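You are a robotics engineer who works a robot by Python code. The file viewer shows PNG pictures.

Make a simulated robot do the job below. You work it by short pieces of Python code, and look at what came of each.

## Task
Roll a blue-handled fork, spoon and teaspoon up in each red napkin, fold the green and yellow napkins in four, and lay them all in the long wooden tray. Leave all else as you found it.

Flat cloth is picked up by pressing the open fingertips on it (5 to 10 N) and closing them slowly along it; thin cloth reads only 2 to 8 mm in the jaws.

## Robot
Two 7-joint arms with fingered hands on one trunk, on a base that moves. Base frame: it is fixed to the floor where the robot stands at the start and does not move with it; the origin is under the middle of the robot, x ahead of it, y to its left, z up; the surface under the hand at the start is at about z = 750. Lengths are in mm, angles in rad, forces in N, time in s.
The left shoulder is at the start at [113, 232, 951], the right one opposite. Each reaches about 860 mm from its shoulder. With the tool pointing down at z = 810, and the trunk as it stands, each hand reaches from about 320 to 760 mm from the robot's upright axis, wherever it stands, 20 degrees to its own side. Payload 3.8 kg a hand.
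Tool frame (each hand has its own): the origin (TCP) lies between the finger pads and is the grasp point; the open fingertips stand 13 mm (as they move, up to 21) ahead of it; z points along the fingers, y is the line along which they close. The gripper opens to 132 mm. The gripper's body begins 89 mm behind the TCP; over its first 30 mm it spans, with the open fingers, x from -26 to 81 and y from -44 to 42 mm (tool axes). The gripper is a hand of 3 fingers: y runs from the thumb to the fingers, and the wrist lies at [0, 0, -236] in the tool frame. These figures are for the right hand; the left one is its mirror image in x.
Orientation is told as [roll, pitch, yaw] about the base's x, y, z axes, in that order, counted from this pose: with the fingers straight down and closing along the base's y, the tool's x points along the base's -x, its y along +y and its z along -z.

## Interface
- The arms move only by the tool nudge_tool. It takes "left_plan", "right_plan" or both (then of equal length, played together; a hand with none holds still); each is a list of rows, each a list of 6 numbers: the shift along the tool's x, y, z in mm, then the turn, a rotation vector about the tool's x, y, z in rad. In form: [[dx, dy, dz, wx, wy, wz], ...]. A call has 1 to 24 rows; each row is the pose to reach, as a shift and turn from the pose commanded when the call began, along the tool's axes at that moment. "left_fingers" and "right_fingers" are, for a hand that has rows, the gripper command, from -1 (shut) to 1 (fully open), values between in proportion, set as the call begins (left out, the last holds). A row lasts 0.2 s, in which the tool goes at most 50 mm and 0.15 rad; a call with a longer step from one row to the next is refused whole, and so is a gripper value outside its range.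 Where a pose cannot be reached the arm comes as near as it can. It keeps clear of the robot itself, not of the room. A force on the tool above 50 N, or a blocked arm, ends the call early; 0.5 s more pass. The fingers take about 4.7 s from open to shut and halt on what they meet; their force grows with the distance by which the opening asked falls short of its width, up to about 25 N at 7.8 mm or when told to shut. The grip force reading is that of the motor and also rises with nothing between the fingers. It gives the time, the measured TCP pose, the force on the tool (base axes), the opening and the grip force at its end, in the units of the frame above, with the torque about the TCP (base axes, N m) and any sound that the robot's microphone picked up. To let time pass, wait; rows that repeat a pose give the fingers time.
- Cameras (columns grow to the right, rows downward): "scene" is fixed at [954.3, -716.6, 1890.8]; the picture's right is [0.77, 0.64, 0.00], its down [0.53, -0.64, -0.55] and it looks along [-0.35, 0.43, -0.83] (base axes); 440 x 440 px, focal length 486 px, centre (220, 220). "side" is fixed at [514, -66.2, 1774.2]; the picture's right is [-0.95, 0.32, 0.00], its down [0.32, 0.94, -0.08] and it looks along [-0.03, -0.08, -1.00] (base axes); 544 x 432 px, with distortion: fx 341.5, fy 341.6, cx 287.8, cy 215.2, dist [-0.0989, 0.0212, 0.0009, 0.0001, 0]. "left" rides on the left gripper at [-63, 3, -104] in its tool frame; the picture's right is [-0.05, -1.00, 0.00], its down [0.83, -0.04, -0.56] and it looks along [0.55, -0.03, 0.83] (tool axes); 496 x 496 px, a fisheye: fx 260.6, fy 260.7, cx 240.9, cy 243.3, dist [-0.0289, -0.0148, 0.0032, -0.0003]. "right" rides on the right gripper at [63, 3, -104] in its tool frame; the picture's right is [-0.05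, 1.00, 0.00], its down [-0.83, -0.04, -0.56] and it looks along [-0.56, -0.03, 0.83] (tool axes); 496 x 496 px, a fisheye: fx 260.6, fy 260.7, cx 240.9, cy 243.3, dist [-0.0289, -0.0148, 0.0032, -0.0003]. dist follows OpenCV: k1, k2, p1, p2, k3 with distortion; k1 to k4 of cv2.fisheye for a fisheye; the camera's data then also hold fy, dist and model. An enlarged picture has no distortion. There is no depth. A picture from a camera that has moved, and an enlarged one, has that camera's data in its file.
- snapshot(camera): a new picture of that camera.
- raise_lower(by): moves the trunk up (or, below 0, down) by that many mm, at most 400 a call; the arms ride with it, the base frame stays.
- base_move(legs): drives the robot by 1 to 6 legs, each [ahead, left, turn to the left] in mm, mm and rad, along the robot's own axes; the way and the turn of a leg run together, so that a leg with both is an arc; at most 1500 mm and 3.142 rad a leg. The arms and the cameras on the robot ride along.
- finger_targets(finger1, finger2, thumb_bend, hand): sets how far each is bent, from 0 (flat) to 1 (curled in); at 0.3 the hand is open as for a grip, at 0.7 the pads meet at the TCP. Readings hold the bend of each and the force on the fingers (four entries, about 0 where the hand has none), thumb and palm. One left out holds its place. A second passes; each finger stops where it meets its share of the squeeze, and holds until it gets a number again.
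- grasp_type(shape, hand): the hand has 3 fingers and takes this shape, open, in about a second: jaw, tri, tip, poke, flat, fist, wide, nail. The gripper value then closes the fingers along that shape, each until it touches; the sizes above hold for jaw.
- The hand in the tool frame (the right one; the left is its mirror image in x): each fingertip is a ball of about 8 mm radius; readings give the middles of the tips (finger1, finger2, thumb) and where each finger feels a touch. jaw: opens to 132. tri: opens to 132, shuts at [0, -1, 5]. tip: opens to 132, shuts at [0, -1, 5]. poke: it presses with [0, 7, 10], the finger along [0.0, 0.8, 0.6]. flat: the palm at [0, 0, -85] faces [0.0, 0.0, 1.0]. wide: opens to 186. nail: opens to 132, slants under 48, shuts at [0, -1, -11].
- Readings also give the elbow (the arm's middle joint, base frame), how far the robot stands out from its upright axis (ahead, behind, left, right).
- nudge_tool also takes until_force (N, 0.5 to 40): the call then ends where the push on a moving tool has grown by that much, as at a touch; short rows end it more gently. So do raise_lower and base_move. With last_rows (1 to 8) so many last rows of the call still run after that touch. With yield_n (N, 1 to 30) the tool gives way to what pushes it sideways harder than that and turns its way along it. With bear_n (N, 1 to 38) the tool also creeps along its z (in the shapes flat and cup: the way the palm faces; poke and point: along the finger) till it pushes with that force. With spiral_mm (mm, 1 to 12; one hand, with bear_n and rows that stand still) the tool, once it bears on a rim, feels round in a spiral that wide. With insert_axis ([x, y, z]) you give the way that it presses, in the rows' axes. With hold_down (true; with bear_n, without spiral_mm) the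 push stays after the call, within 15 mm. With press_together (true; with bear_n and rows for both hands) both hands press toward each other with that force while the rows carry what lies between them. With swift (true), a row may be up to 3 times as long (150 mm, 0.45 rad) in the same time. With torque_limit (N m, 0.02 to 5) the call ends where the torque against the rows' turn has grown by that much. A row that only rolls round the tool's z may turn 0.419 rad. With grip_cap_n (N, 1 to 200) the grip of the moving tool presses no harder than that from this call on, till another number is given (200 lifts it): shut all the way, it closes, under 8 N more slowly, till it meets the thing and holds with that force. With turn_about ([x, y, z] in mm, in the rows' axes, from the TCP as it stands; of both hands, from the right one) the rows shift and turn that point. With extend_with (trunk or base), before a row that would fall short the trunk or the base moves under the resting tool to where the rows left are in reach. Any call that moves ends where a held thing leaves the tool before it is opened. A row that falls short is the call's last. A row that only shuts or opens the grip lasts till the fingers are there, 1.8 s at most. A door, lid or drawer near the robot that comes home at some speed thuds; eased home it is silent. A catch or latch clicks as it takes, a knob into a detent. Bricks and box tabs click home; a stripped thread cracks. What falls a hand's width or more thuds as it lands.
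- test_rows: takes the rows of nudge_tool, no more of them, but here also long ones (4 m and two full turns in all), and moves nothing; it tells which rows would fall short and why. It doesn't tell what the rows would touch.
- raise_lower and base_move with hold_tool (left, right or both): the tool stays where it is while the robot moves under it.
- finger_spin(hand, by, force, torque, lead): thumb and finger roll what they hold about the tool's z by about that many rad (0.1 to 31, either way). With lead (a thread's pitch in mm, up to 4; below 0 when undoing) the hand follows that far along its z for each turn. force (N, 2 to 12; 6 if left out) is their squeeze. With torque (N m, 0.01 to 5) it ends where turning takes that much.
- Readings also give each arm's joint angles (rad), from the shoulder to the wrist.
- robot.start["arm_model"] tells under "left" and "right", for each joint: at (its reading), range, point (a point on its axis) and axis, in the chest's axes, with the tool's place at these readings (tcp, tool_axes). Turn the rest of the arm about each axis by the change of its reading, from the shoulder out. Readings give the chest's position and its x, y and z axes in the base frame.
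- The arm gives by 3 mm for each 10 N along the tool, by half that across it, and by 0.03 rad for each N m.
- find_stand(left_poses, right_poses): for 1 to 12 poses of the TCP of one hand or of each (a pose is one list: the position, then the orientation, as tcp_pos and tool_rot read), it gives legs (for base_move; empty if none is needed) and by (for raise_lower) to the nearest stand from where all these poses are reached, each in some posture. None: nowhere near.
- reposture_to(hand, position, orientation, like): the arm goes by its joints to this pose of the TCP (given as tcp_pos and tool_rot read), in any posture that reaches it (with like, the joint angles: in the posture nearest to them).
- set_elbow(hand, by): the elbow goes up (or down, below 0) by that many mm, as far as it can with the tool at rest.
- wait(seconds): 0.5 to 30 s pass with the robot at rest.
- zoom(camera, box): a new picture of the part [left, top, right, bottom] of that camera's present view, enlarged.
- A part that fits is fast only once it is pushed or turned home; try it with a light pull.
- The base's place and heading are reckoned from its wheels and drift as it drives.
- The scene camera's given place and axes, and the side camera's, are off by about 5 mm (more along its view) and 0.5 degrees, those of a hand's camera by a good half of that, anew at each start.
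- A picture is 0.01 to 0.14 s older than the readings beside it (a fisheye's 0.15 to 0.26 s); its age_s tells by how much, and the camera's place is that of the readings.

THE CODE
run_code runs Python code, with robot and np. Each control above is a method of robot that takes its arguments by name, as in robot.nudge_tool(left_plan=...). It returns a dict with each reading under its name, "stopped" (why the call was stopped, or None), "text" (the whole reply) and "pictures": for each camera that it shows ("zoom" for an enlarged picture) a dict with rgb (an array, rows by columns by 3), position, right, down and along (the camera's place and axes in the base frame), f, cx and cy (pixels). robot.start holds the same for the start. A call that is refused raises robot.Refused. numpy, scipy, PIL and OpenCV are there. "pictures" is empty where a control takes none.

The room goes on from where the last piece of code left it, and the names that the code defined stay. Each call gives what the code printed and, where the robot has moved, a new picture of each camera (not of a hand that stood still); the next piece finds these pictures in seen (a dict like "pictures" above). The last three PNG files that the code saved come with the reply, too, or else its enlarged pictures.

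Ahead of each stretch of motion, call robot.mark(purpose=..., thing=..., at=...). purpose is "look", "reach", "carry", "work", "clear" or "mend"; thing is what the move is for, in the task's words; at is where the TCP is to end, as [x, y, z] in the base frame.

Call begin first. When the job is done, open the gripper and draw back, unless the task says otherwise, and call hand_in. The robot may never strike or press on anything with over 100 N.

Request:
begin()

```text
The code runs in /workdir/runs/start0.
time_s: 0.0
left_tcp_pos: [433.6, 70.8, 907.0]
left_tool_rot: [0.007, -0.005, -0.003]
left_wrist_force: [0.0, 0.0, 0.0]
left_moment: [0.0, 0.0, 0.0]
left_opening: 132.0
left_grasp_force: 0.1
left_shape: jaw
left_bend: [0.3, 0.3, 0.3]
left_finger forces: [0.0, 0.0, 0.1, 0.0, 0.0, 0.0]
left_fingertips: [[-11.5, 74.1, 4.9], [12.5, 74.5, 5.1], [-0.2, -75.0, 4.5]]
left_joint angles: [2.588, 1.058, -1.333, 1.911, -1.068, 1.698, -0.112]
left_elbow: [374.9, 358.3, 1093.1]
right_tcp_pos: [378.6, -224.2, 969.2]
right_tool_rot: [0.004, -0.005, -0.009]
right_wrist_force: [0.0, 0.0, 0.0]
right_moment: [0.0, 0.0, 0.0]
right_opening: 132.0
right_grasp_force: 0.1
right_shape: jaw
right_bend: [0.3, 0.3, 0.3]
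right_finger forces: [0.0, 0.0, 0.0, 0.0, 0.0, 0.0]
right_fingertips: [[12.5, 73.6, 5.1], [-12.0, 74.4, 5.1], [0.3, -75.4, 4.0]]
right_joint angles: [2.793, 1.555, -1.388, 2.079, 2.267, -1.874, -0.335]
right_elbow: [263.1, -479.0, 1097.2]
trunk travel left (down, up): [-234.0, 248.0]
robot x, y, heading: [-2.7, -1.1, 0.0]
stands out: [520.0, 300.0, 420.0, 540.0]
chest position: [67.0, -0.1, 940.3]
chest axes: [[0.8068, 0.0, -0.5908], [0.0, 1.0, 0.0], [0.5908, 0.0, 0.8068]]
at 0 s; pictures: scene, right, left, side
```

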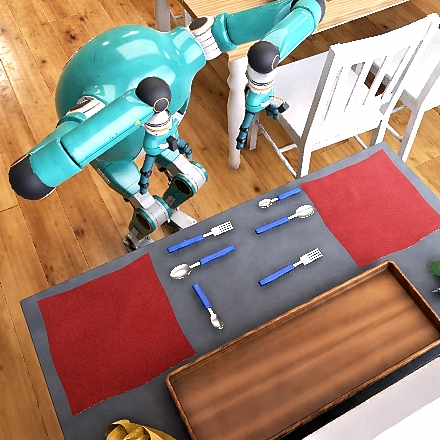

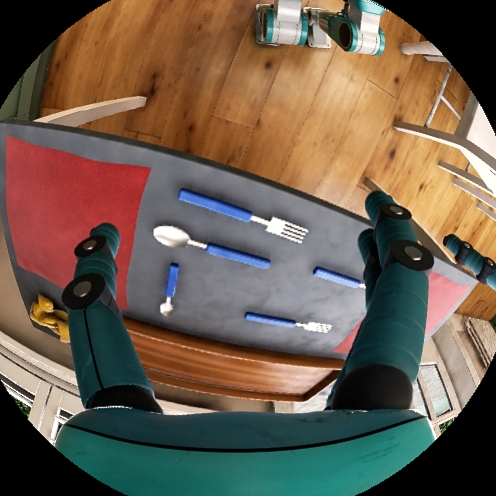

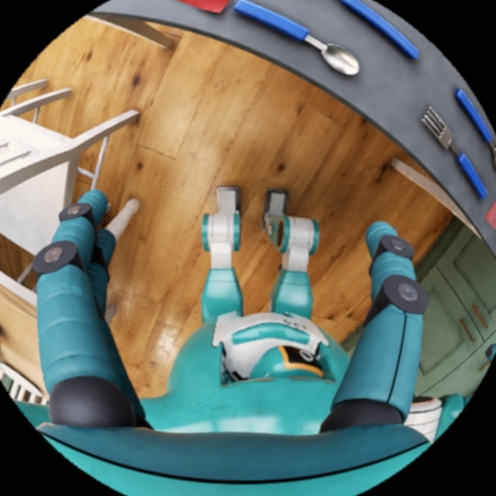

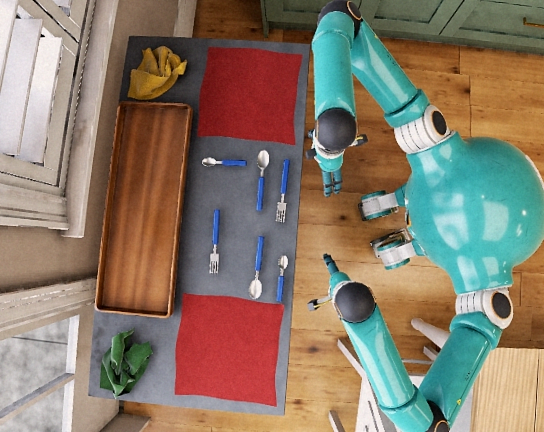

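```python
import numpy as np, cv2
from PIL import Image
S=robot.start
print(S.keys())
for k,v in S['pictures'].items():
    print(k,{kk:(vv if kk!='rgb' else vv.shape) for kk,vv in v.items()})
print(S['arm_model'])
z=robot.zoom(camera='side',box=[60,10,340,230]); Image.fromarray(z['pictures']['zoom']['rgb']).save('a.png')
print({kk:(vv if kk!='rgb' else vv.shape) for kk,vv in z['pictures']['zoom'].items()})
z=robot.zoom(camera='side',box=[60,205,340,430]); Image.fromarray(z['pictures']['zoom']['rgb']).save('b.png')
```

```text
dict_keys(['stopped', 'text', 'time_s', 'left_tcp_pos', 'left_tool_rot', 'left_wrist_force', 'left_moment', 'left_opening', 'left_grasp_force', 'left_shape', 'left_bend', 'left_finger forces', 'left_fingertips', 'left_joint angles', 'left_elbow', 'right_tcp_pos', 'right_tool_rot', 'right_wrist_force', 'right_moment', 'right_opening', 'right_grasp_force', 'right_shape', 'right_bend', 'right_finger forces', 'right_fingertips', 'right_joint angles', 'right_elbow', 'trunk travel left (down, up)', 'robot x, y, heading', 'stands out', 'chest position', 'chest axes', 'pictures', 'arm_model'])
scene {'position': array([ 954.3, -716.6, 1890.8]), 'right': array([0.7717, 0.636 , 0.    ]), 'down': array([ 0.53  , -0.643 , -0.5529]), 'along': array([-0.3517,  0.4267, -0.8332]), 'f': 485.9, 'cx': 220.0, 'cy': 220.0, 'age_s': 0.095, 'rgb': (440, 440, 3)}
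right {'position': array([ 315.1, -222.1, 1072.5]), 'right': array([0.0599, 0.9982, 0.0047]), 'down': array([ 0.827 , -0.0523,  0.5596]), 'along': array([ 0.5589, -0.0296, -0.8287]), 'f': 260.6, 'cx': 240.9, 'cy': 243.3, 'fy': 260.7, 'dist': array([-0.0289, -0.0148,  0.0032, -0.0003]), 'model': 'fisheye', 'age_s': 0.178, 'rgb': (496, 496, 3)}
left {'position': array([ 495.6,   71.9, 1011.4]), 'right': array([ 0.0485, -0.9988, -0.0064]), 'down': array([-0.8335, -0.044 ,  0.5508]), 'along': array([-0.5504, -0.0214, -0.8346]), 'f': 260.6, 'cx': 240.9, 'cy': 243.3, 'fy': 260.7, 'dist': array([-0.0289, -0.0148,  0.0032, -0.0003]), 'model': 'fisheye', 'age_s': 0.186, 'rgb': (496, 496, 3)}
side {'position': array([ 514. ,  -66.2, 1774.2]), 'right': array([-0.9477,  0.3191,  0.    ]), 'down': array([ 0.318 ,  0.9445, -0.0827]), 'along': array([-0.0264, -0.0784, -0.9966]), 'f': 341.5, 'cx': 287.8, 'cy': 215.2, 'fy': 341.6, 'dist': array([-0.0989,  0.0212,  0.0009,  0.0001,  0.    ]), 'model': 'radial', 'age_s': 0.1, 'rgb': (432, 544, 3)}
{'left': {'at': [2.58797, 1.0568, -1.33291, 1.91131, -1.06867, 1.69838, -0.11205], 'range': [[-1.15192, 2.96706], [-0.40143, 2.56563], [-2.56563, 2.56563], [0.03491, 2.51327], [-2.86234, 2.86234], [-2.00713, 2.00713], [-3.00197, 3.00197]], 'point': [[20.0, 173.9, 0.0], [30.7, 231.8, 36.1], [67.7, 277.5, 112.8], [158.4, 358.3, 305.3], [171.9, 268.8, 347.2], [174.8, 69.1, 379.8], [207.5, 69.5, 335.6]], 'axis': [[0.0, -0.9553, -0.2955], [-0.8506, -0.1554, 0.5023], [-0.3822, -0.4732, -0.7937], [0.9117, -0.0533, -0.4073], [-0.0141, 0.9869, -0.1609], [0.7987, 0.1079, 0.592], [-0.5949, -0.0065, 0.8038]], 'slides': [False, False, False, False, False, False, False], 'tcp': [315.4, 70.7, 189.8], 'tool_axes': [[-0.8038, 0.0038, -0.5949], [-0.0008, 1.0, 0.0075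], [0.5949, 0.0065, -0.8038]]}, 'right': {'at': [2.79288, 1.55526, -1.38754, 2.07939, 2.26753, -1.87379, -0.33458], 'range': [[-1.15192, 2.96706], [-0.40143, 2.56563], [-2.56563, 2.56563], [0.03491, 2.51327], [-2.86234, 2.86234], [-2.00713, 2.00713], [-3.00197, 3.00197]], 'point': [[20.0, -173.9, 0.0], [27.0, -231.2, 37.8], [37.2, -310.7, 91.9], [65.5, -479.4, 242.1], [77.8, -407.0, 309.5], [93.5, -225.3, 397.3], [126.3, -225.1, 353.1]], 'axis': [[0.0, -0.9553, 0.2955], [0.9398, -0.101, -0.3264], [0.106, -0.822, 0.5595], [-0.9833, -0.0028, 0.1821], [0.0777, 0.8976, 0.4338], [0.7573, -0.3362, 0.5599], [0.5957, 0.0043, -0.8032]], 'slides': [False, False, False, False, False, False, False], 'tcp': [234.3, -224.3, 207.5], 'tool_axes': [[-0.8032, 0.0083, -0.5956], [0.0041, 1.0, 0.0083], [0.5957, 0.0043, -0.8032]]}}
{'position': array([ 514. ,  -66.2, 1774.2]), 'right': array([-0.9477,  0.3191,  0.    ]), 'down': array([ 0.318 ,  0.9445, -0.0827]), 'along': array([-0.0264, -0.0784, -0.9966]), 'f': 617.6, 'cx': 445.7, 'cy': 404.6, 'age_s': 0.1, 'rgb': (435, 544, 3)}
at 0 s; pictures: a.png, b.png
```

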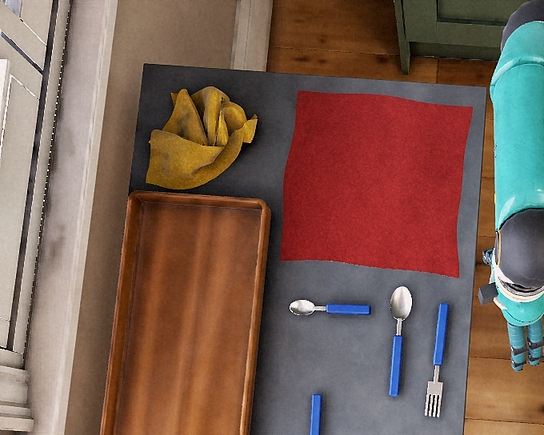

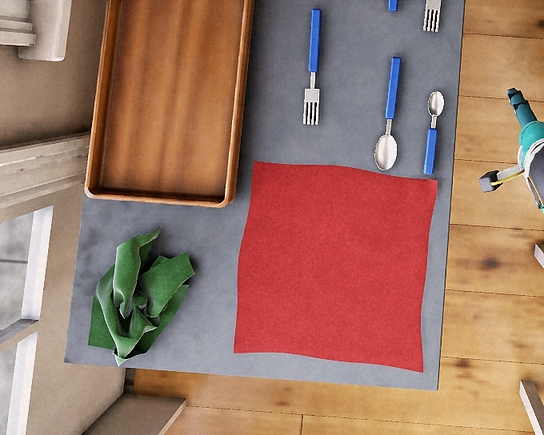

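```python
import numpy as np, cv2
from PIL import Image, ImageDraw
from scipy.spatial.transform import Rotation as Rot
np.set_printoptions(precision=1,suppress=True,linewidth=160)
def proj(c,P):
    P=np.atleast_2d(np.asarray(P,float)); d=P-c['position']
    X=d@c['right'];Y=d@c['down'];Z=d@c['along']
    fy=c.get('fy',c['f']); m=c.get('model')
    if m=='fisheye':
        r=np.hypot(X,Y)+1e-9; th=np.arctan2(r,Z); k=c['dist']
        td=th*(1+k[0]*th**2+k[1]*th**4+k[2]*th**6+k[3]*th**8)
        x=X/r*td;y=Y/r*td
    else:
        x=X/Z;y=Y/Z
        if m=='radial':
            k=c['dist'];r2=x*x+y*y;g=1+k[0]*r2+k[1]*r2**2+k[4]*r2**3
            x,y=x*g+2*k[2]*x*y+k[3]*(r2+2*x*x), y*g+k[2]*(r2+2*y*y)+2*k[3]*x*y
    return np.stack([c['cx']+c['f']*x,c['cy']+fy*y],1)
def ray(c,px):
    fy=c.get('fy',c['f']);m=c.get('model')
    x=(px[0]-c['cx'])/c['f'];y=(px[1]-c['cy'])/fy
    if m=='fisheye':
        td=np.hypot(x,y)+1e-9;k=c['dist'];th=td
        for _ in range(30): th=td/(1+k[0]*th**2+k[1]*th**4+k[2]*th**6+k[3]*th**8)
        v=np.array([x/td*np.sin(th),y/td*np.sin(th),np.cos(th)])
    else:
        if m=='radial':
            K=np.array([[c['f'],0,c['cx']],[0,fy,c['cy']],[0,0,1]])
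            x,y=cv2.undistortPoints(np.array([[px]],float),K,np.array(c['dist']))[0,0]
        v=np.array([x,y,1.]);v/=np.linalg.norm(v)
    return v[0]*c['right']+v[1]*c['down']+v[2]*c['along']
def hit(c,px,z=750):
    r=ray(c,px);return c['position']+r*(z-c['position'][2])/r[2]
def tri(cs,pxs):
    A=np.zeros((3,3));b=np.zeros(3)
    for c,p in zip(cs,pxs):
        r=ray(c,p);M=np.eye(3)-np.outer(r,r);A+=M;b+=M@c['position']
    P=np.linalg.solve(A,b)
    return P,[float(np.linalg.norm(np.cross(P-c['position'],ray(c,p)))) for c,p in zip(cs,pxs)]
pc=S['pictures']
for n,p in dict(nearR=(309,44),farR=(129,36),farL=(89,395),nearL=(284,414)).items(): print(n,hit(pc['side'],p))
print('scene nearR',hit(pc['scene'],(20,299)),'nearL',hit(pc['scene'],(385,142)))
print(tri([pc['side'],pc['scene']],[(309,44),(20,299)]))
print(tri([pc['side'],pc['scene']],[(284,414),(385,142)]))
z=robot.zoom(camera='scene',box=[0,200,240,440]); Image.fromarray(z['pictures']['zoom']['rgb']).resize((880,880),Image.BICUBIC).save('a.png')
z=robot.zoom(camera='scene',box=[200,120,440,360]); Image.fromarray(z['pictures']['zoom']['rgb']).resize((880,880),Image.BICUBIC).save('b.png')
```

```text
nearR [ 245.1 -650.5  750. ]
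farR [ 795.5 -880.   750. ]
farL [1237.3  180.6  750. ]
nearL [685.9 408.9 750. ]
scene nearR [ 233.6 -642.   750. ] nearL [686.5 426.4 750. ]
(array([ 247.4, -642.2,  767.6]), [2.5170024893088727, 2.5181983862402757])
(array([687.2, 405. , 766.5]), [5.092958841558795, 5.092986196486134])
at 0 s; pictures: a.png, b.png
```

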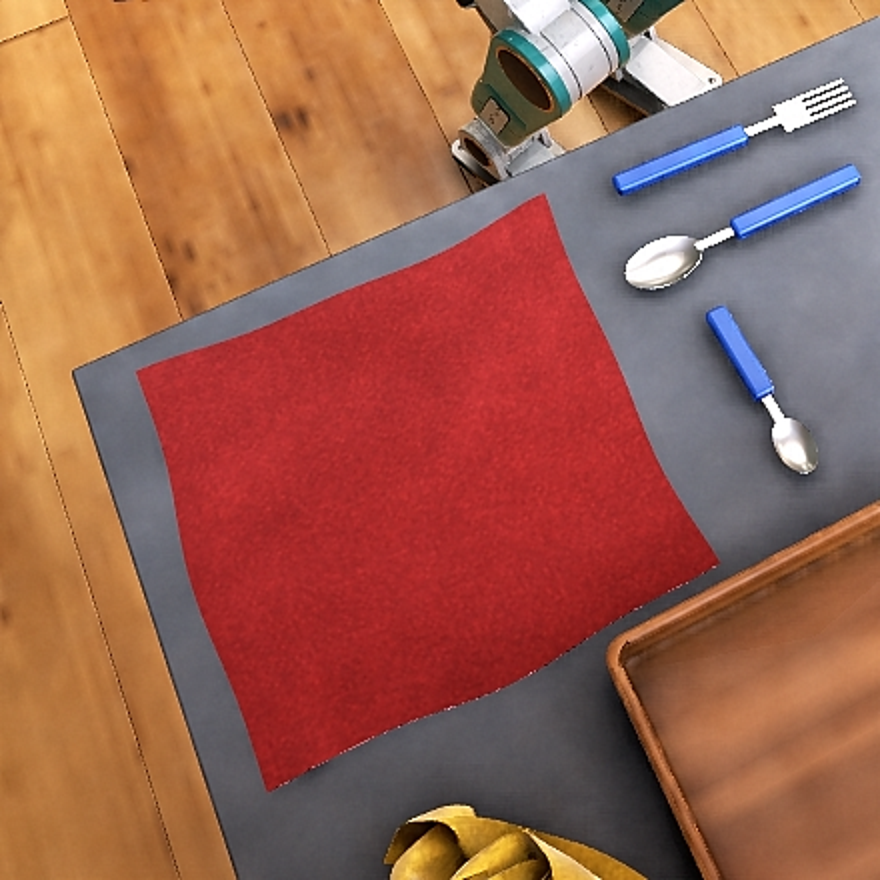

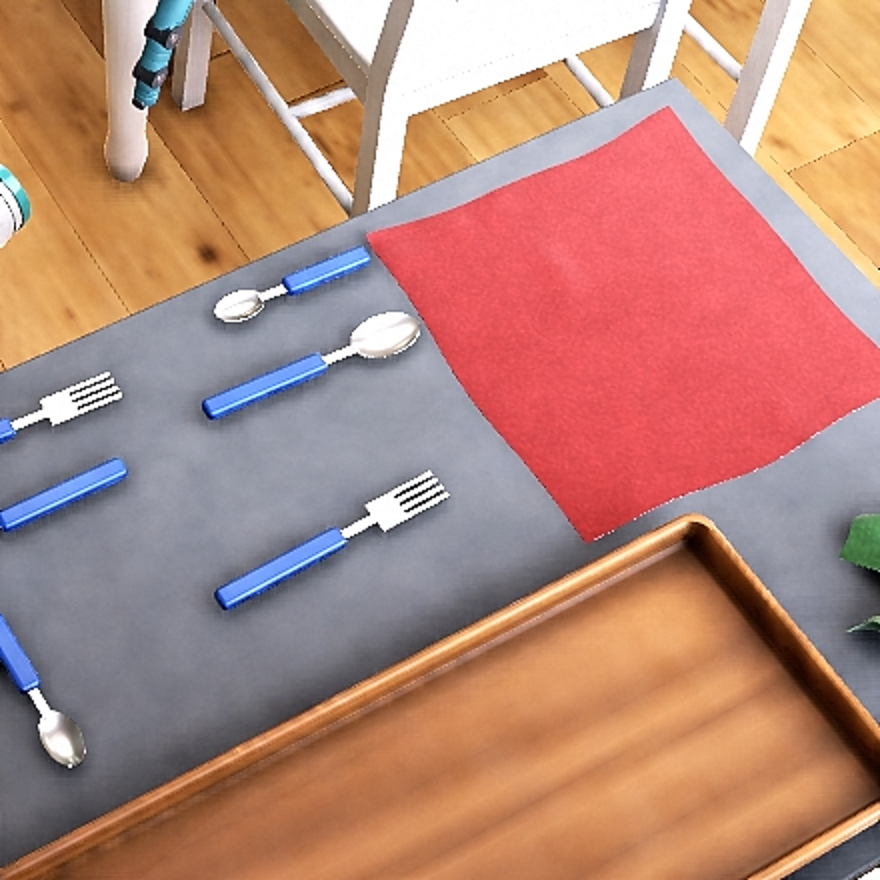

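```python
TH=np.deg2rad(-22.6); O=np.array([465.5,-120.8,0.])
U=np.array([np.cos(TH),np.sin(TH),0]);V=np.array([-np.sin(TH),np.cos(TH),0]);Zv=np.array([0,0,1.])
RT=np.stack([U,V,Zv],1)
ZT=750.
def B(u,v,h=0): return O+U*u+V*v+Zv*(ZT+h)
def T(P):
    P=np.asarray(P,float); q=(P-O)@RT; q[...,2]-=ZT; return q
def ortho(c,u0,u1,v0,v1,h=0,s=2.0,grid=50,name=None,pts=None):
    # picture as the robot sees it: up = +u, left = +v
    W=int((v1-v0)*s);H=int((u1-u0)*s)
    vv,uu=np.meshgrid(v1-(np.arange(W)+.5)/s,u1-(np.arange(H)+.5)/s)
    P=O+uu[...,None]*U+vv[...,None]*V+Zv*(ZT+h)
    px=proj(c,P.reshape(-1,3)).reshape(H,W,2).astype(np.float32)
    im=cv2.remap(np.ascontiguousarray(c['rgb']),px[...,0]-.5,px[...,1]-.5,cv2.INTER_CUBIC)
    raw=im.copy()
    if name:
        ov=im.copy()
        if grid:
            for u in range(int(np.ceil(u0/grid))*grid,int(u1)+1,grid):
                y=int((u1-u)*s);cv2.line(ov,(0,y),(W,y),(255,255,255),1)
            for v in range(int(np.ceil(v0/grid))*grid,int(v1)+1,grid):
                x=int((v1-v)*s);cv2.line(ov,(x,0),(x,H),(255,255,255),1)
            im=cv2.addWeighted(im,.75,ov,.25,0)
            for u in range(int(np.ceil(u0/grid))*grid,int(u1)+1,grid):
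                cv2.putText(im,str(u),(2,int((u1-u)*s)-2),0,.42,(255,255,0),1)
            for v in range(int(np.ceil(v0/grid))*grid,int(v1)+1,grid):
                cv2.putText(im,str(v),(int((v1-v)*s)+2,12),0,.42,(0,255,255),1)
        if pts is not None:
            for p in pts: cv2.circle(im,(int((v1-p[1])*s),int((u1-p[0])*s)),4,(255,0,255),1)
        Image.fromarray(im).save(name)
    return raw
def zoomT(cam,u0,u1,v0,v1,h=0,pad=4):
    c=robot.snapshot(camera=cam)['pictures'][cam] if cam in('left','right') else pc[cam]
    px=proj(c,[B(u,v,h) for u in(u0,u1) for v in(v0,v1)])
    H,W=c['rgb'].shape[:2]
    box=[max(0,px[:,0].min()-pad),max(0,px[:,1].min()-pad),min(W,px[:,0].max()+pad),min(H,px[:,1].max()+pad)]
    return robot.zoom(camera=cam,box=[int(round(b)) for b in box])['pictures']['zoom']
def top(u0,u1,v0,v1,name='a.png',h=0,s=None,cam='side',grid=50,pts=None):
    if s is None: s=900/max(u1-u0,v1-v0)
    c=zoomT(cam,u0,u1,v0,v1,h); ortho(c,u0,u1,v0,v1,h,s,grid,name,pts); return c
ortho(pc['side'],-500,700,-800,800,s=.75,grid=100,name='a.png')
top(-30,630,-600,-0,'b.png');top(-30,630,0,600,'c.png')
print(T([0,0,0]),T(S['left_tcp_pos']),T(S['right_tcp_pos']))
```

```text
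[-476.2  -67.4 -750. ] [-103.1  164.6  157. ] [ -40.5 -128.9  219.2]
at 0 s; pictures: a.png, b.png, c.png
```

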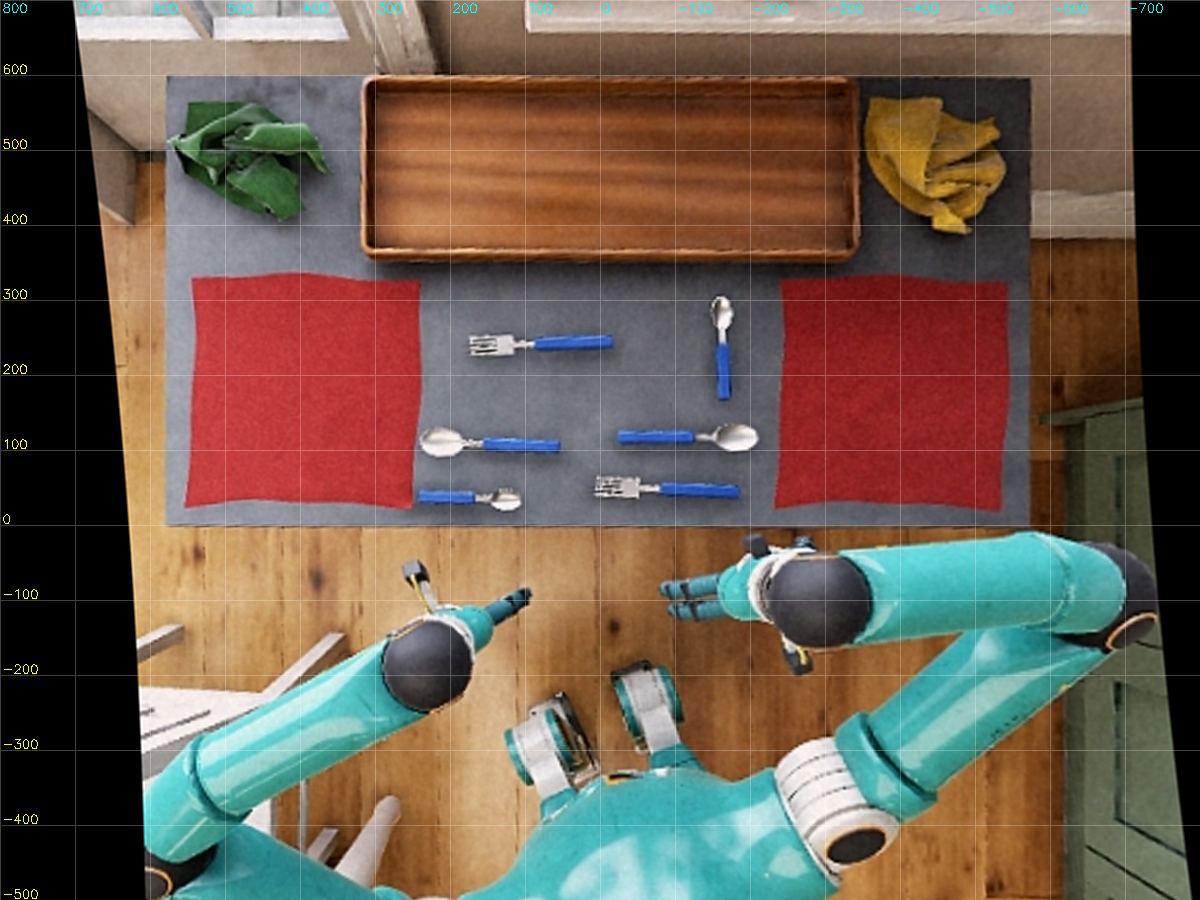

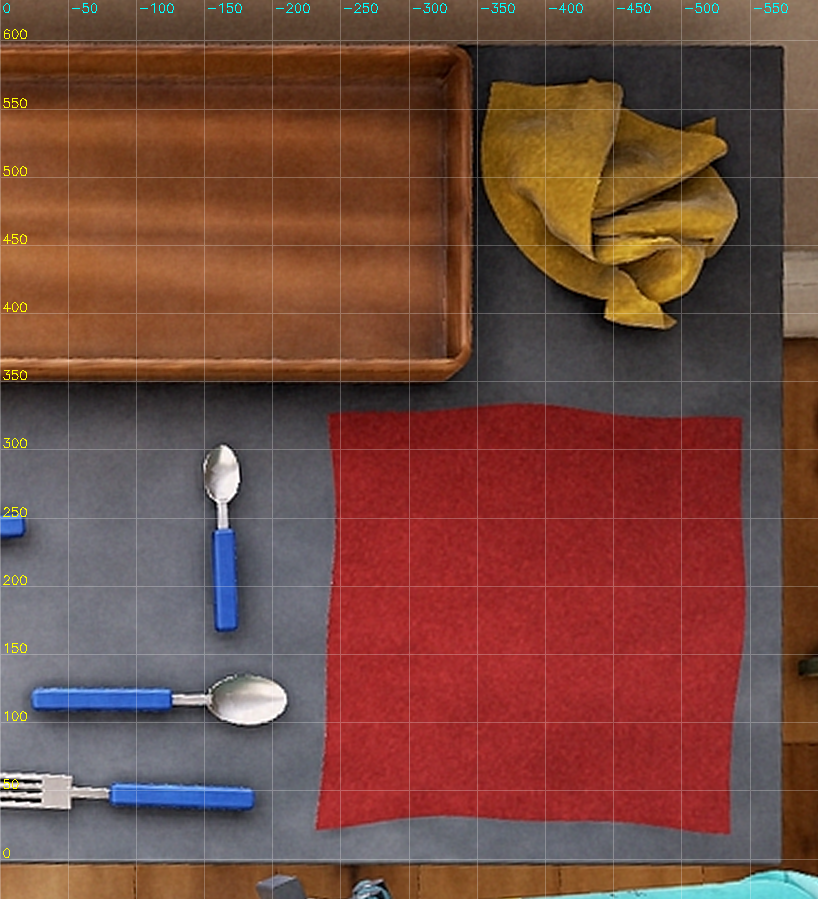

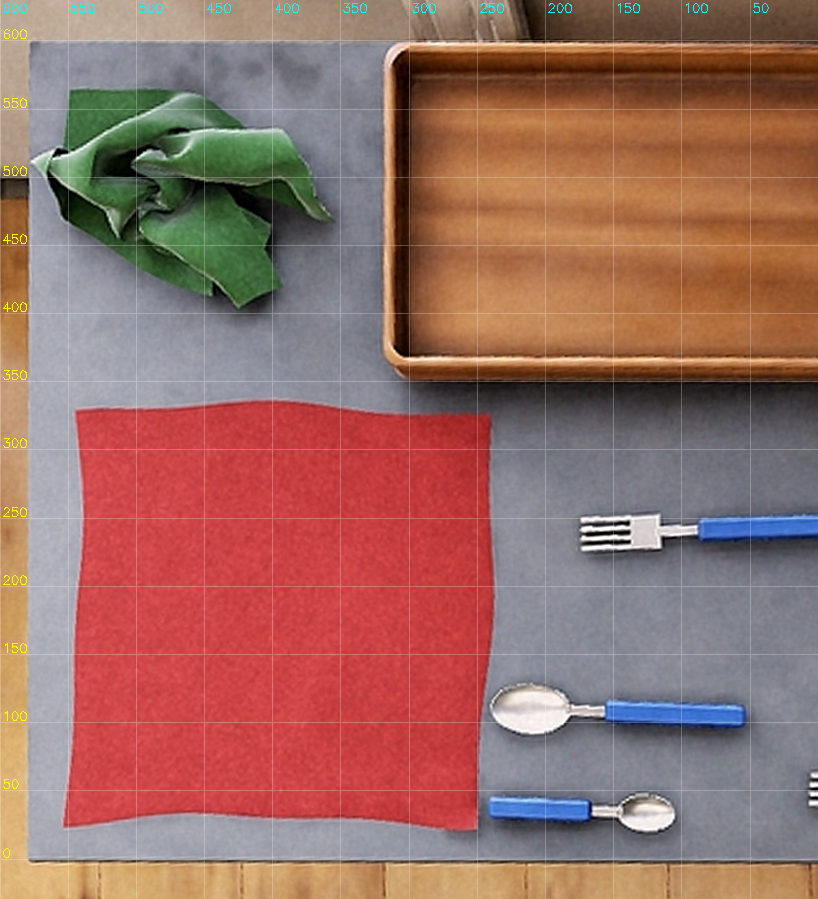

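```python
import time
def zsave(cam,box,name,size=900):
    z=robot.zoom(camera=cam,box=box)['pictures']['zoom']; im=Image.fromarray(z['rgb']); k=size/max(im.size)
    im.resize((int(im.size[0]*k),int(im.size[1]*k)),Image.BICUBIC).save(name); z['k']=k; return z
za=zsave('scene',[200,0,440,240],'a.png')
zb=zsave('side',[300,260,544,432],'b.png')
c1=zoomT('side',370,600,340,590);c2=zoomT('side',370,600,-580,-330)
ortho(c1,370,600,340,590,0,3,50,'t1.png');ortho(c2,370,600,-580,-330,0,3,50,'t2.png')
def hcat(names,out):
    ims=[np.array(Image.open(n).convert('RGB')) for n in names];H=max(i.shape[0] for i in ims)
    Image.fromarray(np.hstack([np.pad(i,((0,H-i.shape[0]),(0,4),(0,0))) for i in ims])).save(out)
hcat(['t1.png','t2.png'],'c.png')
import os
for f in('a.png','b.png','c.png'): os.utime(f)
```

```text
at 0 s; pictures: a.png, b.png, c.png
```

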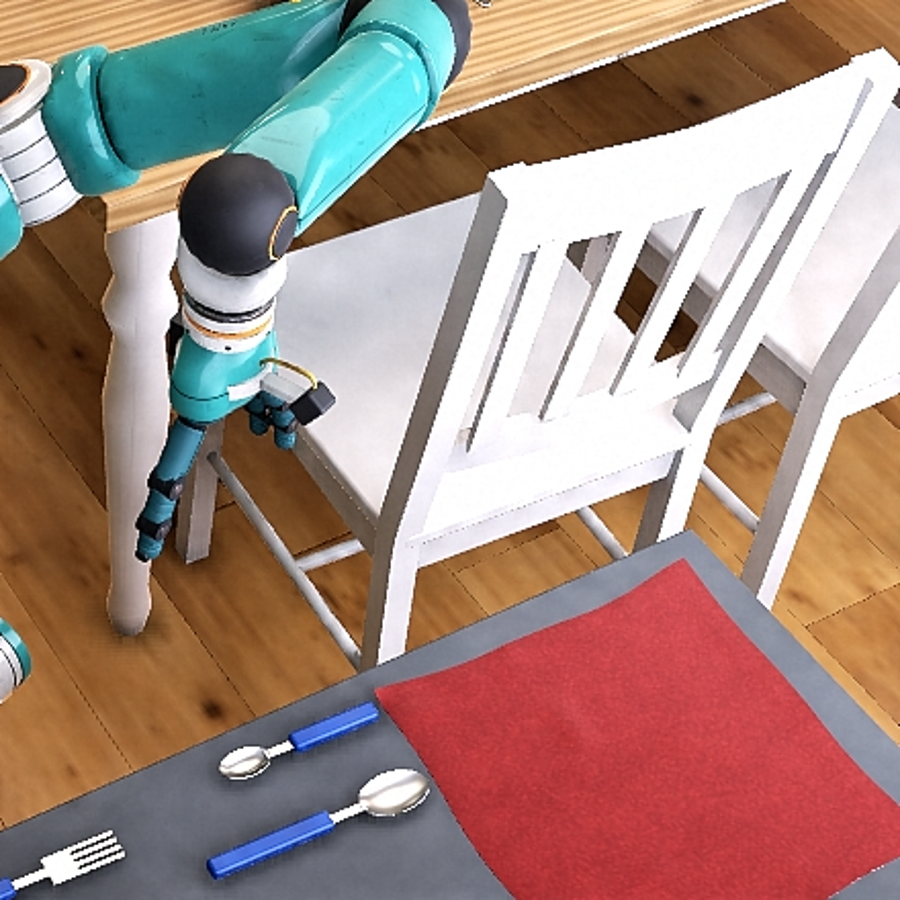

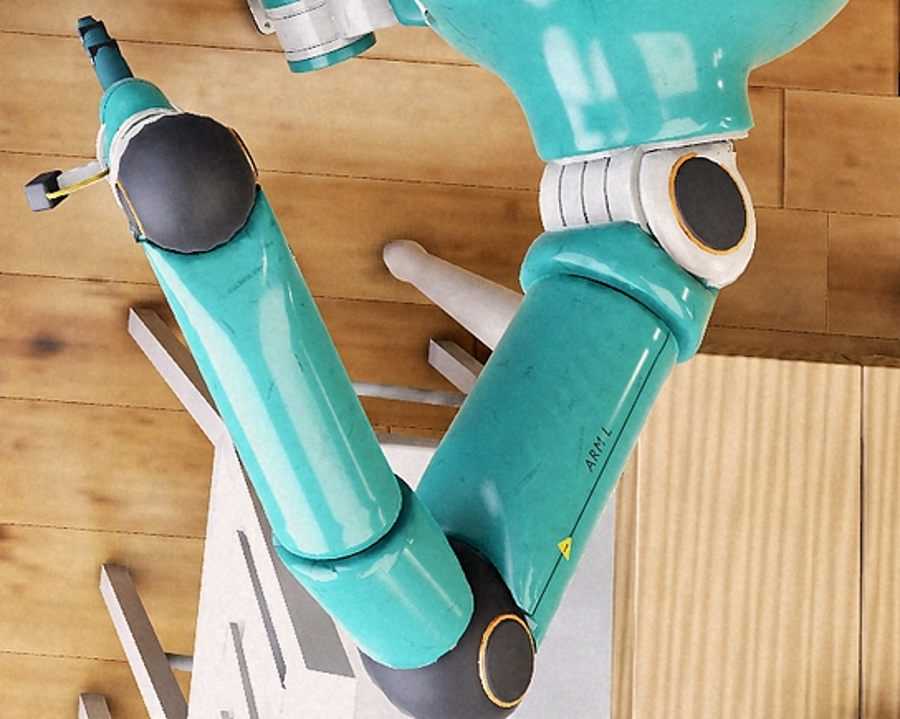

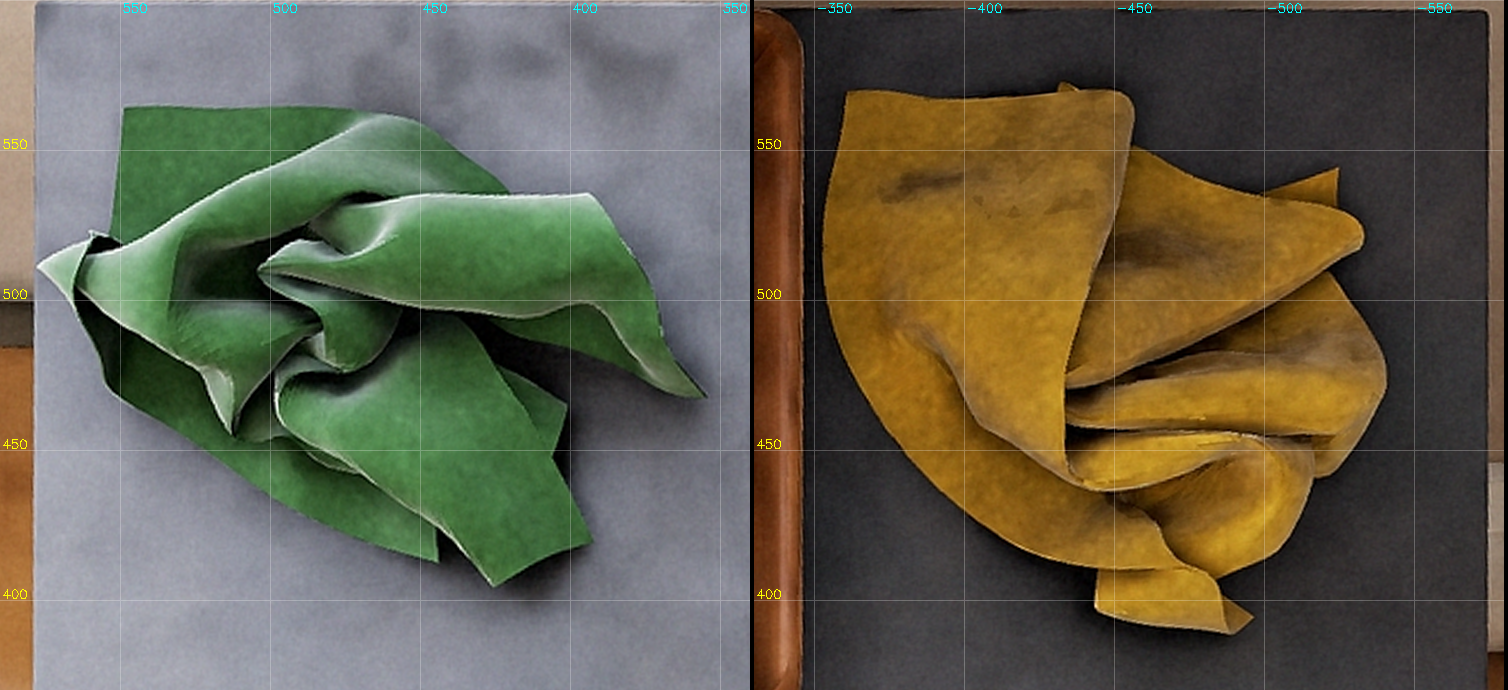

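```python
def zp(z,p): return (p[0]/z['k'],p[1]/z['k'])
print('chair foot',T(hit(zb,zp(zb,(135,315)),0)))
print('chair foot2',T(hit(zb,zp(zb,(110,570)),0)))
print('table leg',T(hit(zb,zp(zb,(400,258)),0)),T(hit(za,zp(za,(130,625)),0)))
for h in(850,900,950,1000): print('chair top',h,T(hit(za,zp(za,(500,180)),h)),T(hit(za,zp(za,(880,55)),h)))
print('dining corner',T(hit(za,zp(za,(105,200)),750)),T(hit(zb,zp(zb,(700,355)),750)))
print('cabinet',T(hit(pc['side'],(265,35),0)),T(hit(pc['side'],(540,55),0)))
AM=S['arm_model']
def fk(side,q,chest,allp=False):
    m=AM[side];R=np.eye(3);t=np.zeros(3);pts=[];axs=[]
    for i in range(7):
        p=np.array(m['point'][i]);a=np.array(m['axis'][i]);a=a/np.linalg.norm(a)
        pts.append(R@p+t);axs.append(R@a)
        Ri=Rot.from_rotvec(a*(q[i]-m['at'][i])).as_matrix()
        t=R@(p-Ri@p)+t;R=R@Ri
    cp,cR=chest
    P=cR@(R@np.array(m['tcp'])+t)+cp;Rt=cR@R@np.array(m['tool_axes']).T
    if allp: return P,Rt,np.array([cR@p+cp for p in pts]),np.array([cR@a for a in axs])
    return P,Rt
def chest_of(r): return np.array(r['chest position']),np.array(r['chest axes']).T
R0=np.diag([-1.,1,-1])
def rpy2R(r): return Rot.from_euler('xyz',r).as_matrix()@R0
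def R2rpy(R): return Rot.from_matrix(R@R0.T).as_euler('xyz')
for s in('left','right'):
    P,R,pts,_=fk(s,S[s+'_joint angles'],chest_of(S),True);print(P,np.round(R2rpy(R),3).tolist());print(pts)
print(S['text'])
```

```text
chair foot [-275.2  547.8 -750. ]
chair foot2 [-259.2  916.4 -750. ]
table leg [-669.4  436.3 -750. ] [-679.   441.1 -750. ]
chair top 850 [-364.9  622.1  100. ] [-349.3 1050.7  100. ]
chair top 900 [-314.7  574.8  150. ] [-299.9  982.9  150. ]
chair top 950 [-264.5  527.5  200. ] [-250.4  915.   200. ]
chair top 1000 [-214.3  480.2  250. ] [-200.9  847.1  250. ]
dining corner [-620.1  359.3    0. ] [-638.5  345.     0. ]
cabinet [  232.7 -1083.1  -750. ] [-1375.2 -1122.4  -750. ]
[433.7  70.8 907.3] [0.006, -0.005, -0.002]
[[  83.1  173.8  928.5]
 [ 113.1  231.7  951.3]
 [ 188.2  277.5  991.3]
 [ 375.   358.6 1093. ]
 [ 410.8  269.1 1118.9]
 [ 432.6   69.5 1143.6]
 [ 432.9   69.8 1088.6]]
[ 378.8 -224.5  969.3] [0.004, -0.006, -0.008]
[[  83.1 -174.   928.5]
 [ 111.1 -231.3  954.8]
 [ 151.3 -310.8  992.5]
 [ 262.9 -479.4 1097. ]
 [ 312.7 -407.1 1144.1]
 [ 377.3 -225.4 1205.6]
 [ 377.7 -225.2 1150.6]]
time_s: 0.0
left_tcp_pos: [433.6, 70.8, 907.0]
left_tool_rot: [0.007, -0.005, -0.003]
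left_wrist_force: [0.0, 0.0, 0.0]
left_moment: [0.0, 0.0, 0.0]
left_opening: 132.0
left_grasp_force: 0.1
left_shape: jaw
left_bend: [0.3, 0.3, 0.3]
left_finger forces: [0.0, 0.0, 0.1, 0.0, 0.0, 0.0]
left_fingertips: [[-11.5, 74.1, 4.9], [12.5, 74.5, 5.1], [-0.2, -75.0, 4.5]]
left_joint angles: [2.588, 1.058, -1.333, 1.911, -1.068, 1.698, -0.112]
left_elbow: [374.9, 358.3, 1093.1]
right_tcp_pos: [378.6, -224.2, 969.2]
right_tool_rot: [0.004, -0.005, -0.009]
right_wrist_force: [0.0, 0.0, 0.0]
right_moment: [0.0, 0.0, 0.0]
right_opening: 132.0
right_grasp_force: 0.1
right_shape: jaw
right_bend: [0.3, 0.3, 0.3]
right_finger forces: [0.0, 0.0, 0.0, 0.0, 0.0, 0.0]
right_fingertips: [[12.5, 73.6, 5.1], [-12.0, 74.4, 5.1], [0.3, -75.4, 4.0]]
right_joint angles: [2.793, 1.555, -1.388, 2.079, 2.267, -1.874, -0.335]
right_elbow: [263.1, -479.0, 1097.2]
trunk travel left (down, up): [-234.0, 248.0]
robot x, y, heading: [-2.7, -1.1, 0.0]
stands out: [520.0, 300.0, 420.0, 540.0]
chest position: [67.0, -0.1, 940.3]
chest axes: [[0.8068, 0.0, -0.5908], [0.0, 1.0, 0.0], [0.5908, 0.0, 0.8068]]
at 0 s; pictures: none, as the robot has not moved
```

```python
from scipy.optimize import least_squares
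def Rtool(yaw=0,tu=0,tv=0):
    # table-frame yaw (deg) of the tool; tu: wrist leans toward +u (deg); tv: wrist leans toward +v
    R=Rot.from_euler('z',yaw,degrees=True).as_matrix()@R0
    R=Rot.from_euler('x',-tv,degrees=True).as_matrix()@R
    R=Rot.from_euler('y',tu,degrees=True).as_matrix()@R
    return RT@R
def chest_at(u,v,hd,dz=0,ref=None):
    ref=ref or S
    x,y,th=ref['robot x, y, heading'];cp,cR=chest_of(ref)
    Rz=Rot.from_euler('z',-th).as_matrix();cp=Rz@(cp-np.array([x,y,0]));cR=Rz@cR
    Rn=Rot.from_euler('z',TH+np.deg2rad(hd)).as_matrix();p=B(u,v,0);p[2]=dz
    return Rn@cp+p,Rn@cR
def ik(side,P,R,chest,q0,wm=0.02,wq=0.0):
    rg=np.array(AM[side]['range']);mid=rg.mean(1);hw=(rg[:,1]-rg[:,0])/2
    def f(q):
        p,r=fk(side,q,chest)
        return np.r_[(p-P)/10,Rot.from_matrix(r@R.T).as_rotvec()*30,wm*10*((q-mid)/hw)**5,wq*(q-q0)]
    s=least_squares(f,np.clip(q0,rg[:,0]+.02,rg[:,1]-.02),bounds=(rg[:,0]+.01,rg[:,1]-.01),max_nfev=60)
    p,r,pts,_=fk(side,s.x,chest,True)
    return s.x,np.linalg.norm(p-P),np.linalg.norm(Rot.from_matrix(r@R.T).as_rotvec()),T(pts[3])
def chk(side,poses,chest,q0=None):
    q=np.array(q0 if q0 is not None else S[side+'_joint angles'])
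    for (u,v,h,yaw,tu) in poses:
        q,e,a,el=ik(side,B(u,v,h),Rtool(yaw,tu),chest,q,wq=.1)
        print(side,(u,v,h,yaw,tu),np.round(q,2).tolist(),'err %.0f %.2f'%(e,a),'elbow',el.round())
for yaw in(90,-90):
  ch=chest_at(-330,-385,0)
  print('yaw',yaw)
  chk('right',[(100,-480,150,22+(yaw-22)/2,0),(315,-480,15,yaw,0),(235,-450,20,yaw,25),(200,-450,30,yaw,-20),(200,-450,30,yaw,-65)],ch)
  chk('left',[(100,-200,150,22+(yaw-22)/2,0),(46,-100,15,yaw,0),(315,-300,15,yaw,0),(235,-330,20,yaw,25),(200,-330,30,yaw,-20),(200,-330,30,yaw,-65)],ch)
```

```text
yaw 90
right (100, -480, 150, 56.0, 0) [2.56, 1.14, -1.32, 1.98, 2.08, -1.69, -1.1] err 0 0.00 elbow [  38. -768.  336.]
right (315, -480, 15, 90, 0) [2.31, 0.82, -1.52, 1.18, 1.8, -1.54, -2.29] err 0 0.00 elbow [  98. -686.  255.]
right (235, -450, 20, 90, 25) [2.35, 0.68, -1.64, 0.99, 2.19, -1.78, -2.34] err 0 0.00 elbow [ 105. -640.  254.]
right (200, -450, 30, 90, -20) [2.36, 1.02, -1.48, 2.04, 1.45, -1.44, -1.59] err 0 0.00 elbow [  73. -744.  280.]
right (200, -450, 30, 90, -65) [2.42, 0.83, -1.9, 2.45, 0.5, -1.77, -0.88] err 0 0.00 elbow [  93. -687.  278.]
left (100, -200, 150, 56.0, 0) [2.56, 1.41, -1.36, 2.07, -1.05, 1.73, 0.66] err 0 0.00 elbow [-14.  70. 326.]
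left (46, -100, 15, 90, 0) [2.21, 1.84, -1.42, 2.44, -1.32, 1.47, 1.08] err 0 0.00 elbow [-119.  149.  274.]
left (315, -300, 15, 90, 0) [2.33, 0.79, -1.55, 1.16, -1.33, 1.52, 0.86] err 0 0.00 elbow [100. -93. 258.]
left (235, -330, 20, 90, 25) [2.4, 0.64, -1.75, 0.96, -0.87, 1.75, 0.78] err 0 0.00 elbow [ 104. -143.  264.]
left (200, -330, 30, 90, -20) [2.4, 0.99, -1.52, 2.02, -1.67, 1.42, 1.57] err 0 0.00 elbow [ 76. -36. 289.]
left (200, -330, 30, 90, -65) [2.49, 0.77, -1.95, 2.42, -2.59, 1.75, 2.33] err 0 0.00 elbow [  92. -104.  294.]
yaw -90
right (100, -480, 150, -34.0, 0) [2.6, 1.15, -1.37, 1.98, 2.09, -1.67, 0.46] err 0 0.00 elbow [  34. -768.  343.]
right (315, -480, 15, -90, 0) [2.35, 0.82, -1.59, 1.18, 1.85, -1.5, 0.85] err 0 0.00 elbow [  97. -684.  264.]
right (235, -450, 20, -90, 25) [2.37, 0.68, -1.68, 0.99, 2.22, -1.77, 0.79] err 0 0.00 elbow [ 104. -639.  258.]
right (200, -450, 30, -90, -20) [2.37, 1.02, -1.49, 2.04, 1.46, -1.43, 1.56] err 0 0.00 elbow [  72. -744.  283.]
right (200, -450, 30, -90, -65) [2.39, 0.84, -1.87, 2.45, 0.48, -1.79, 2.23] err 0 0.00 elbow [  94. -692.  268.]
left (100, -200, 150, -34.0, 0) [2.53, 1.41, -1.32, 2.07, -1.06, 1.74, -0.9] err 0 0.00 elbow [-12.  70. 322.]
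left (46, -100, 15, -90, 0) [2.17, 1.84, -1.38, 2.44, -1.32, 1.47, -2.06] err 0 0.00 elbow [-119.  149.  273.]
left (315, -300, 15, -90, 0) [2.32, 0.79, -1.52, 1.16, -1.34, 1.54, -2.28] err 0 0.00 elbow [100. -92. 255.]
left (235, -330, 20, -90, 25) [2.38, 0.64, -1.71, 0.96, -0.9, 1.76, -2.35] err 0 0.00 elbow [ 105. -141.  260.]
left (200, -330, 30, -90, -20) [2.39, 0.99, -1.51, 2.02, -1.68, 1.42, -1.57] err 0 0.00 elbow [ 76. -36. 286.]
left (200, -330, 30, -90, -65) [2.53, 0.76, -1.99, 2.42, -2.58, 1.73, -0.78] err 0 0.00 elbow [  90. -110.  304.]
at 0 s; pictures: none, as the robot has not moved
```

```python
last=S
def upd(r):
    global last; last=r; return r
def show(r,extra=()):
    print('t=%.1f'%r['time_s'],'stopped:',r['stopped'])
    for s in('left','right'):
        if s+'_tcp_pos' in r:
            R=RT.T@rpy2R(r[s+'_tool_rot'])
            print(' ',s,'T',T(r[s+'_tcp_pos']),'z',np.round(R[:,2],2).tolist(),'y',np.round(R[:,1],2).tolist(),'F',r[s+'_wrist_force'],'open',r[s+'_opening'],'grip',r[s+'_grasp_force'],'ff',r[s+'_finger forces'])
            for e in extra: print('     ',e,r[s+'_'+e])
    for l in r['text'].split('\n'):
        if not l.startswith(('left_','right_','time_s','trunk','robot x','stands','chest')): print('  |',l)
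def base_leg(u,v,hd):
    x,y,th=last['robot x, y, heading'];p=B(u,v)[:2];dth=TH+np.deg2rad(hd)-th
    d=np.array([[np.cos(th),np.sin(th)],[-np.sin(th),np.cos(th)]])@(p-[x,y])
    if abs(dth)>1e-4:
        Vm=np.array([[np.sin(dth),-(1-np.cos(dth))],[1-np.cos(dth),np.sin(dth)]])/dth; d=np.linalg.solve(Vm,d)
    return [float(d[0]),float(d[1]),float(dth)]
leg=base_leg(-350,-370,0);print(leg)
robot.mark(purpose='reach',thing='blue-handled spoon and right red napkin',at=B(86,-300,157).tolist())
t0=time.time();r=upd(robot.base_move(legs=[leg]));print(time.time()-t0);show(r,['joint angles']);print(r['robot x, y, heading'],T(r['robot x, y, heading'][:2]+[0]),r['chest position'],r['stands out'])
```

```text
[67.29876721312874, -321.9670446424671, -0.3944444109507185]
3.3970930576324463
t=3.6 stopped: None
  left T [  84.9 -298.2  157.2] z [0.0, 0.01, -1.0] y [-0.01, 1.0, 0.01] F [0.0, 0.1, 0.0] open 132.0 grip 0.1 ff [0.0, 0.0, 0.0, 0.1, 0.0, 0.1]
      joint angles [2.588, 1.058, -1.333, 1.911, -1.068, 1.698, -0.112]
  right T [  32.4 -593.6  219.2] z [0.0, 0.0, -1.0] y [-0.0, 1.0, 0.0] F [0.2, -0.2, -0.6] open 132.0 grip 0.2 ff [0.1, 0.0, 0.0, 0.0, 0.0, 0.0]
      joint angles [2.793, 1.555, -1.388, 2.079, 2.267, -1.873, -0.335]
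[0.9, -331.1, -0.386] [-348.1 -372.7 -750. ] [63.0, -355.9, 940.2] [520.0, 300.0, 420.0, 540.0]
at 4 s; pictures: scene, right, left, side
```

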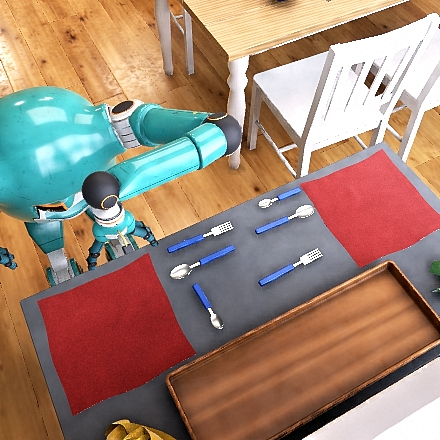

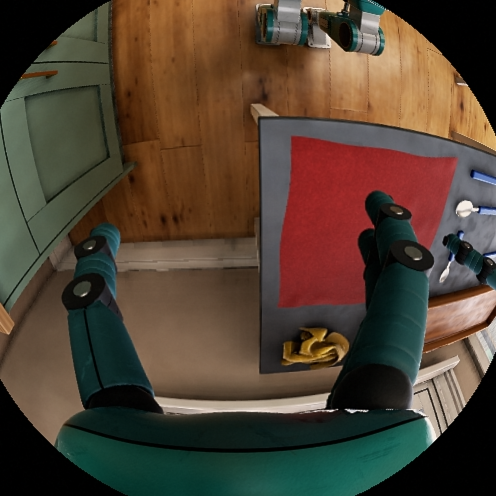

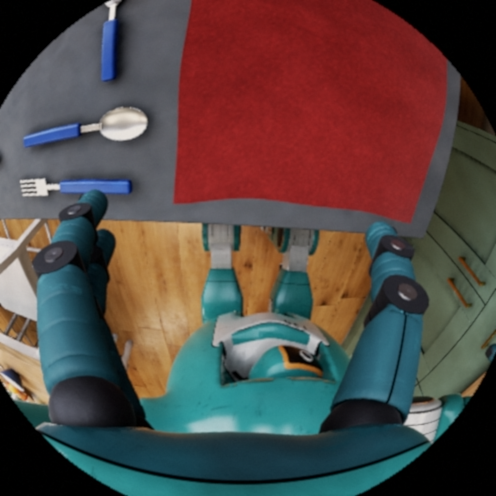

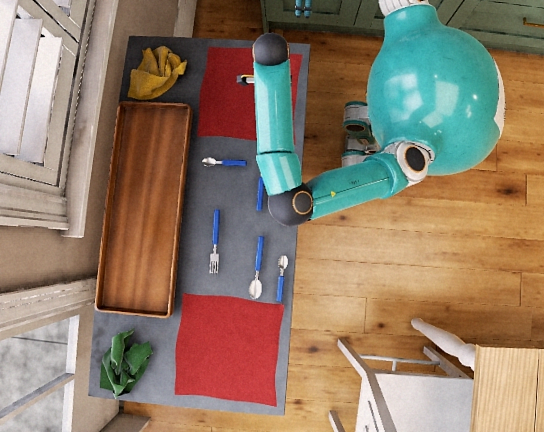

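```python
cl=seen['left'];cr=seen['right']
ortho(cl,-30,350,-600,50,0,1.6,50,'a.png');ortho(cr,-30,600,-600,50,0,1.3,50,'b.png')
for n,a,b in[('napNL',(175,203),(457,157)),('napNR',(412,221),(292,136)),('tabNR',(430,237),(259,118))]:
    P,e=tri([cl,cr],[a,b]);print(n,T(P),e,T(hit(cl,a)),T(hit(cr,b)))
zsave('left',[0,0,200,230],'c.png')
```

```text
napNL [  29.7 -231.1    3.2] [3.991576487384303, 3.990687718416095] [  24.6 -227.5    0. ] [  32.6 -231.9    0. ]
napNR [  27.6 -529.8    3.8] [1.1337772251801441, 1.1331828444842442] [  24.9 -532.5    0. ] [  29.3 -529.6    0. ]
tabNR [   6.3 -571.7    8.7] [1.869779940025454, 1.8695886659313221] [   3.  -582.2    0. ] [   5.6 -570.2    0. ]
at 4 s; pictures: a.png, b.png, c.png
```

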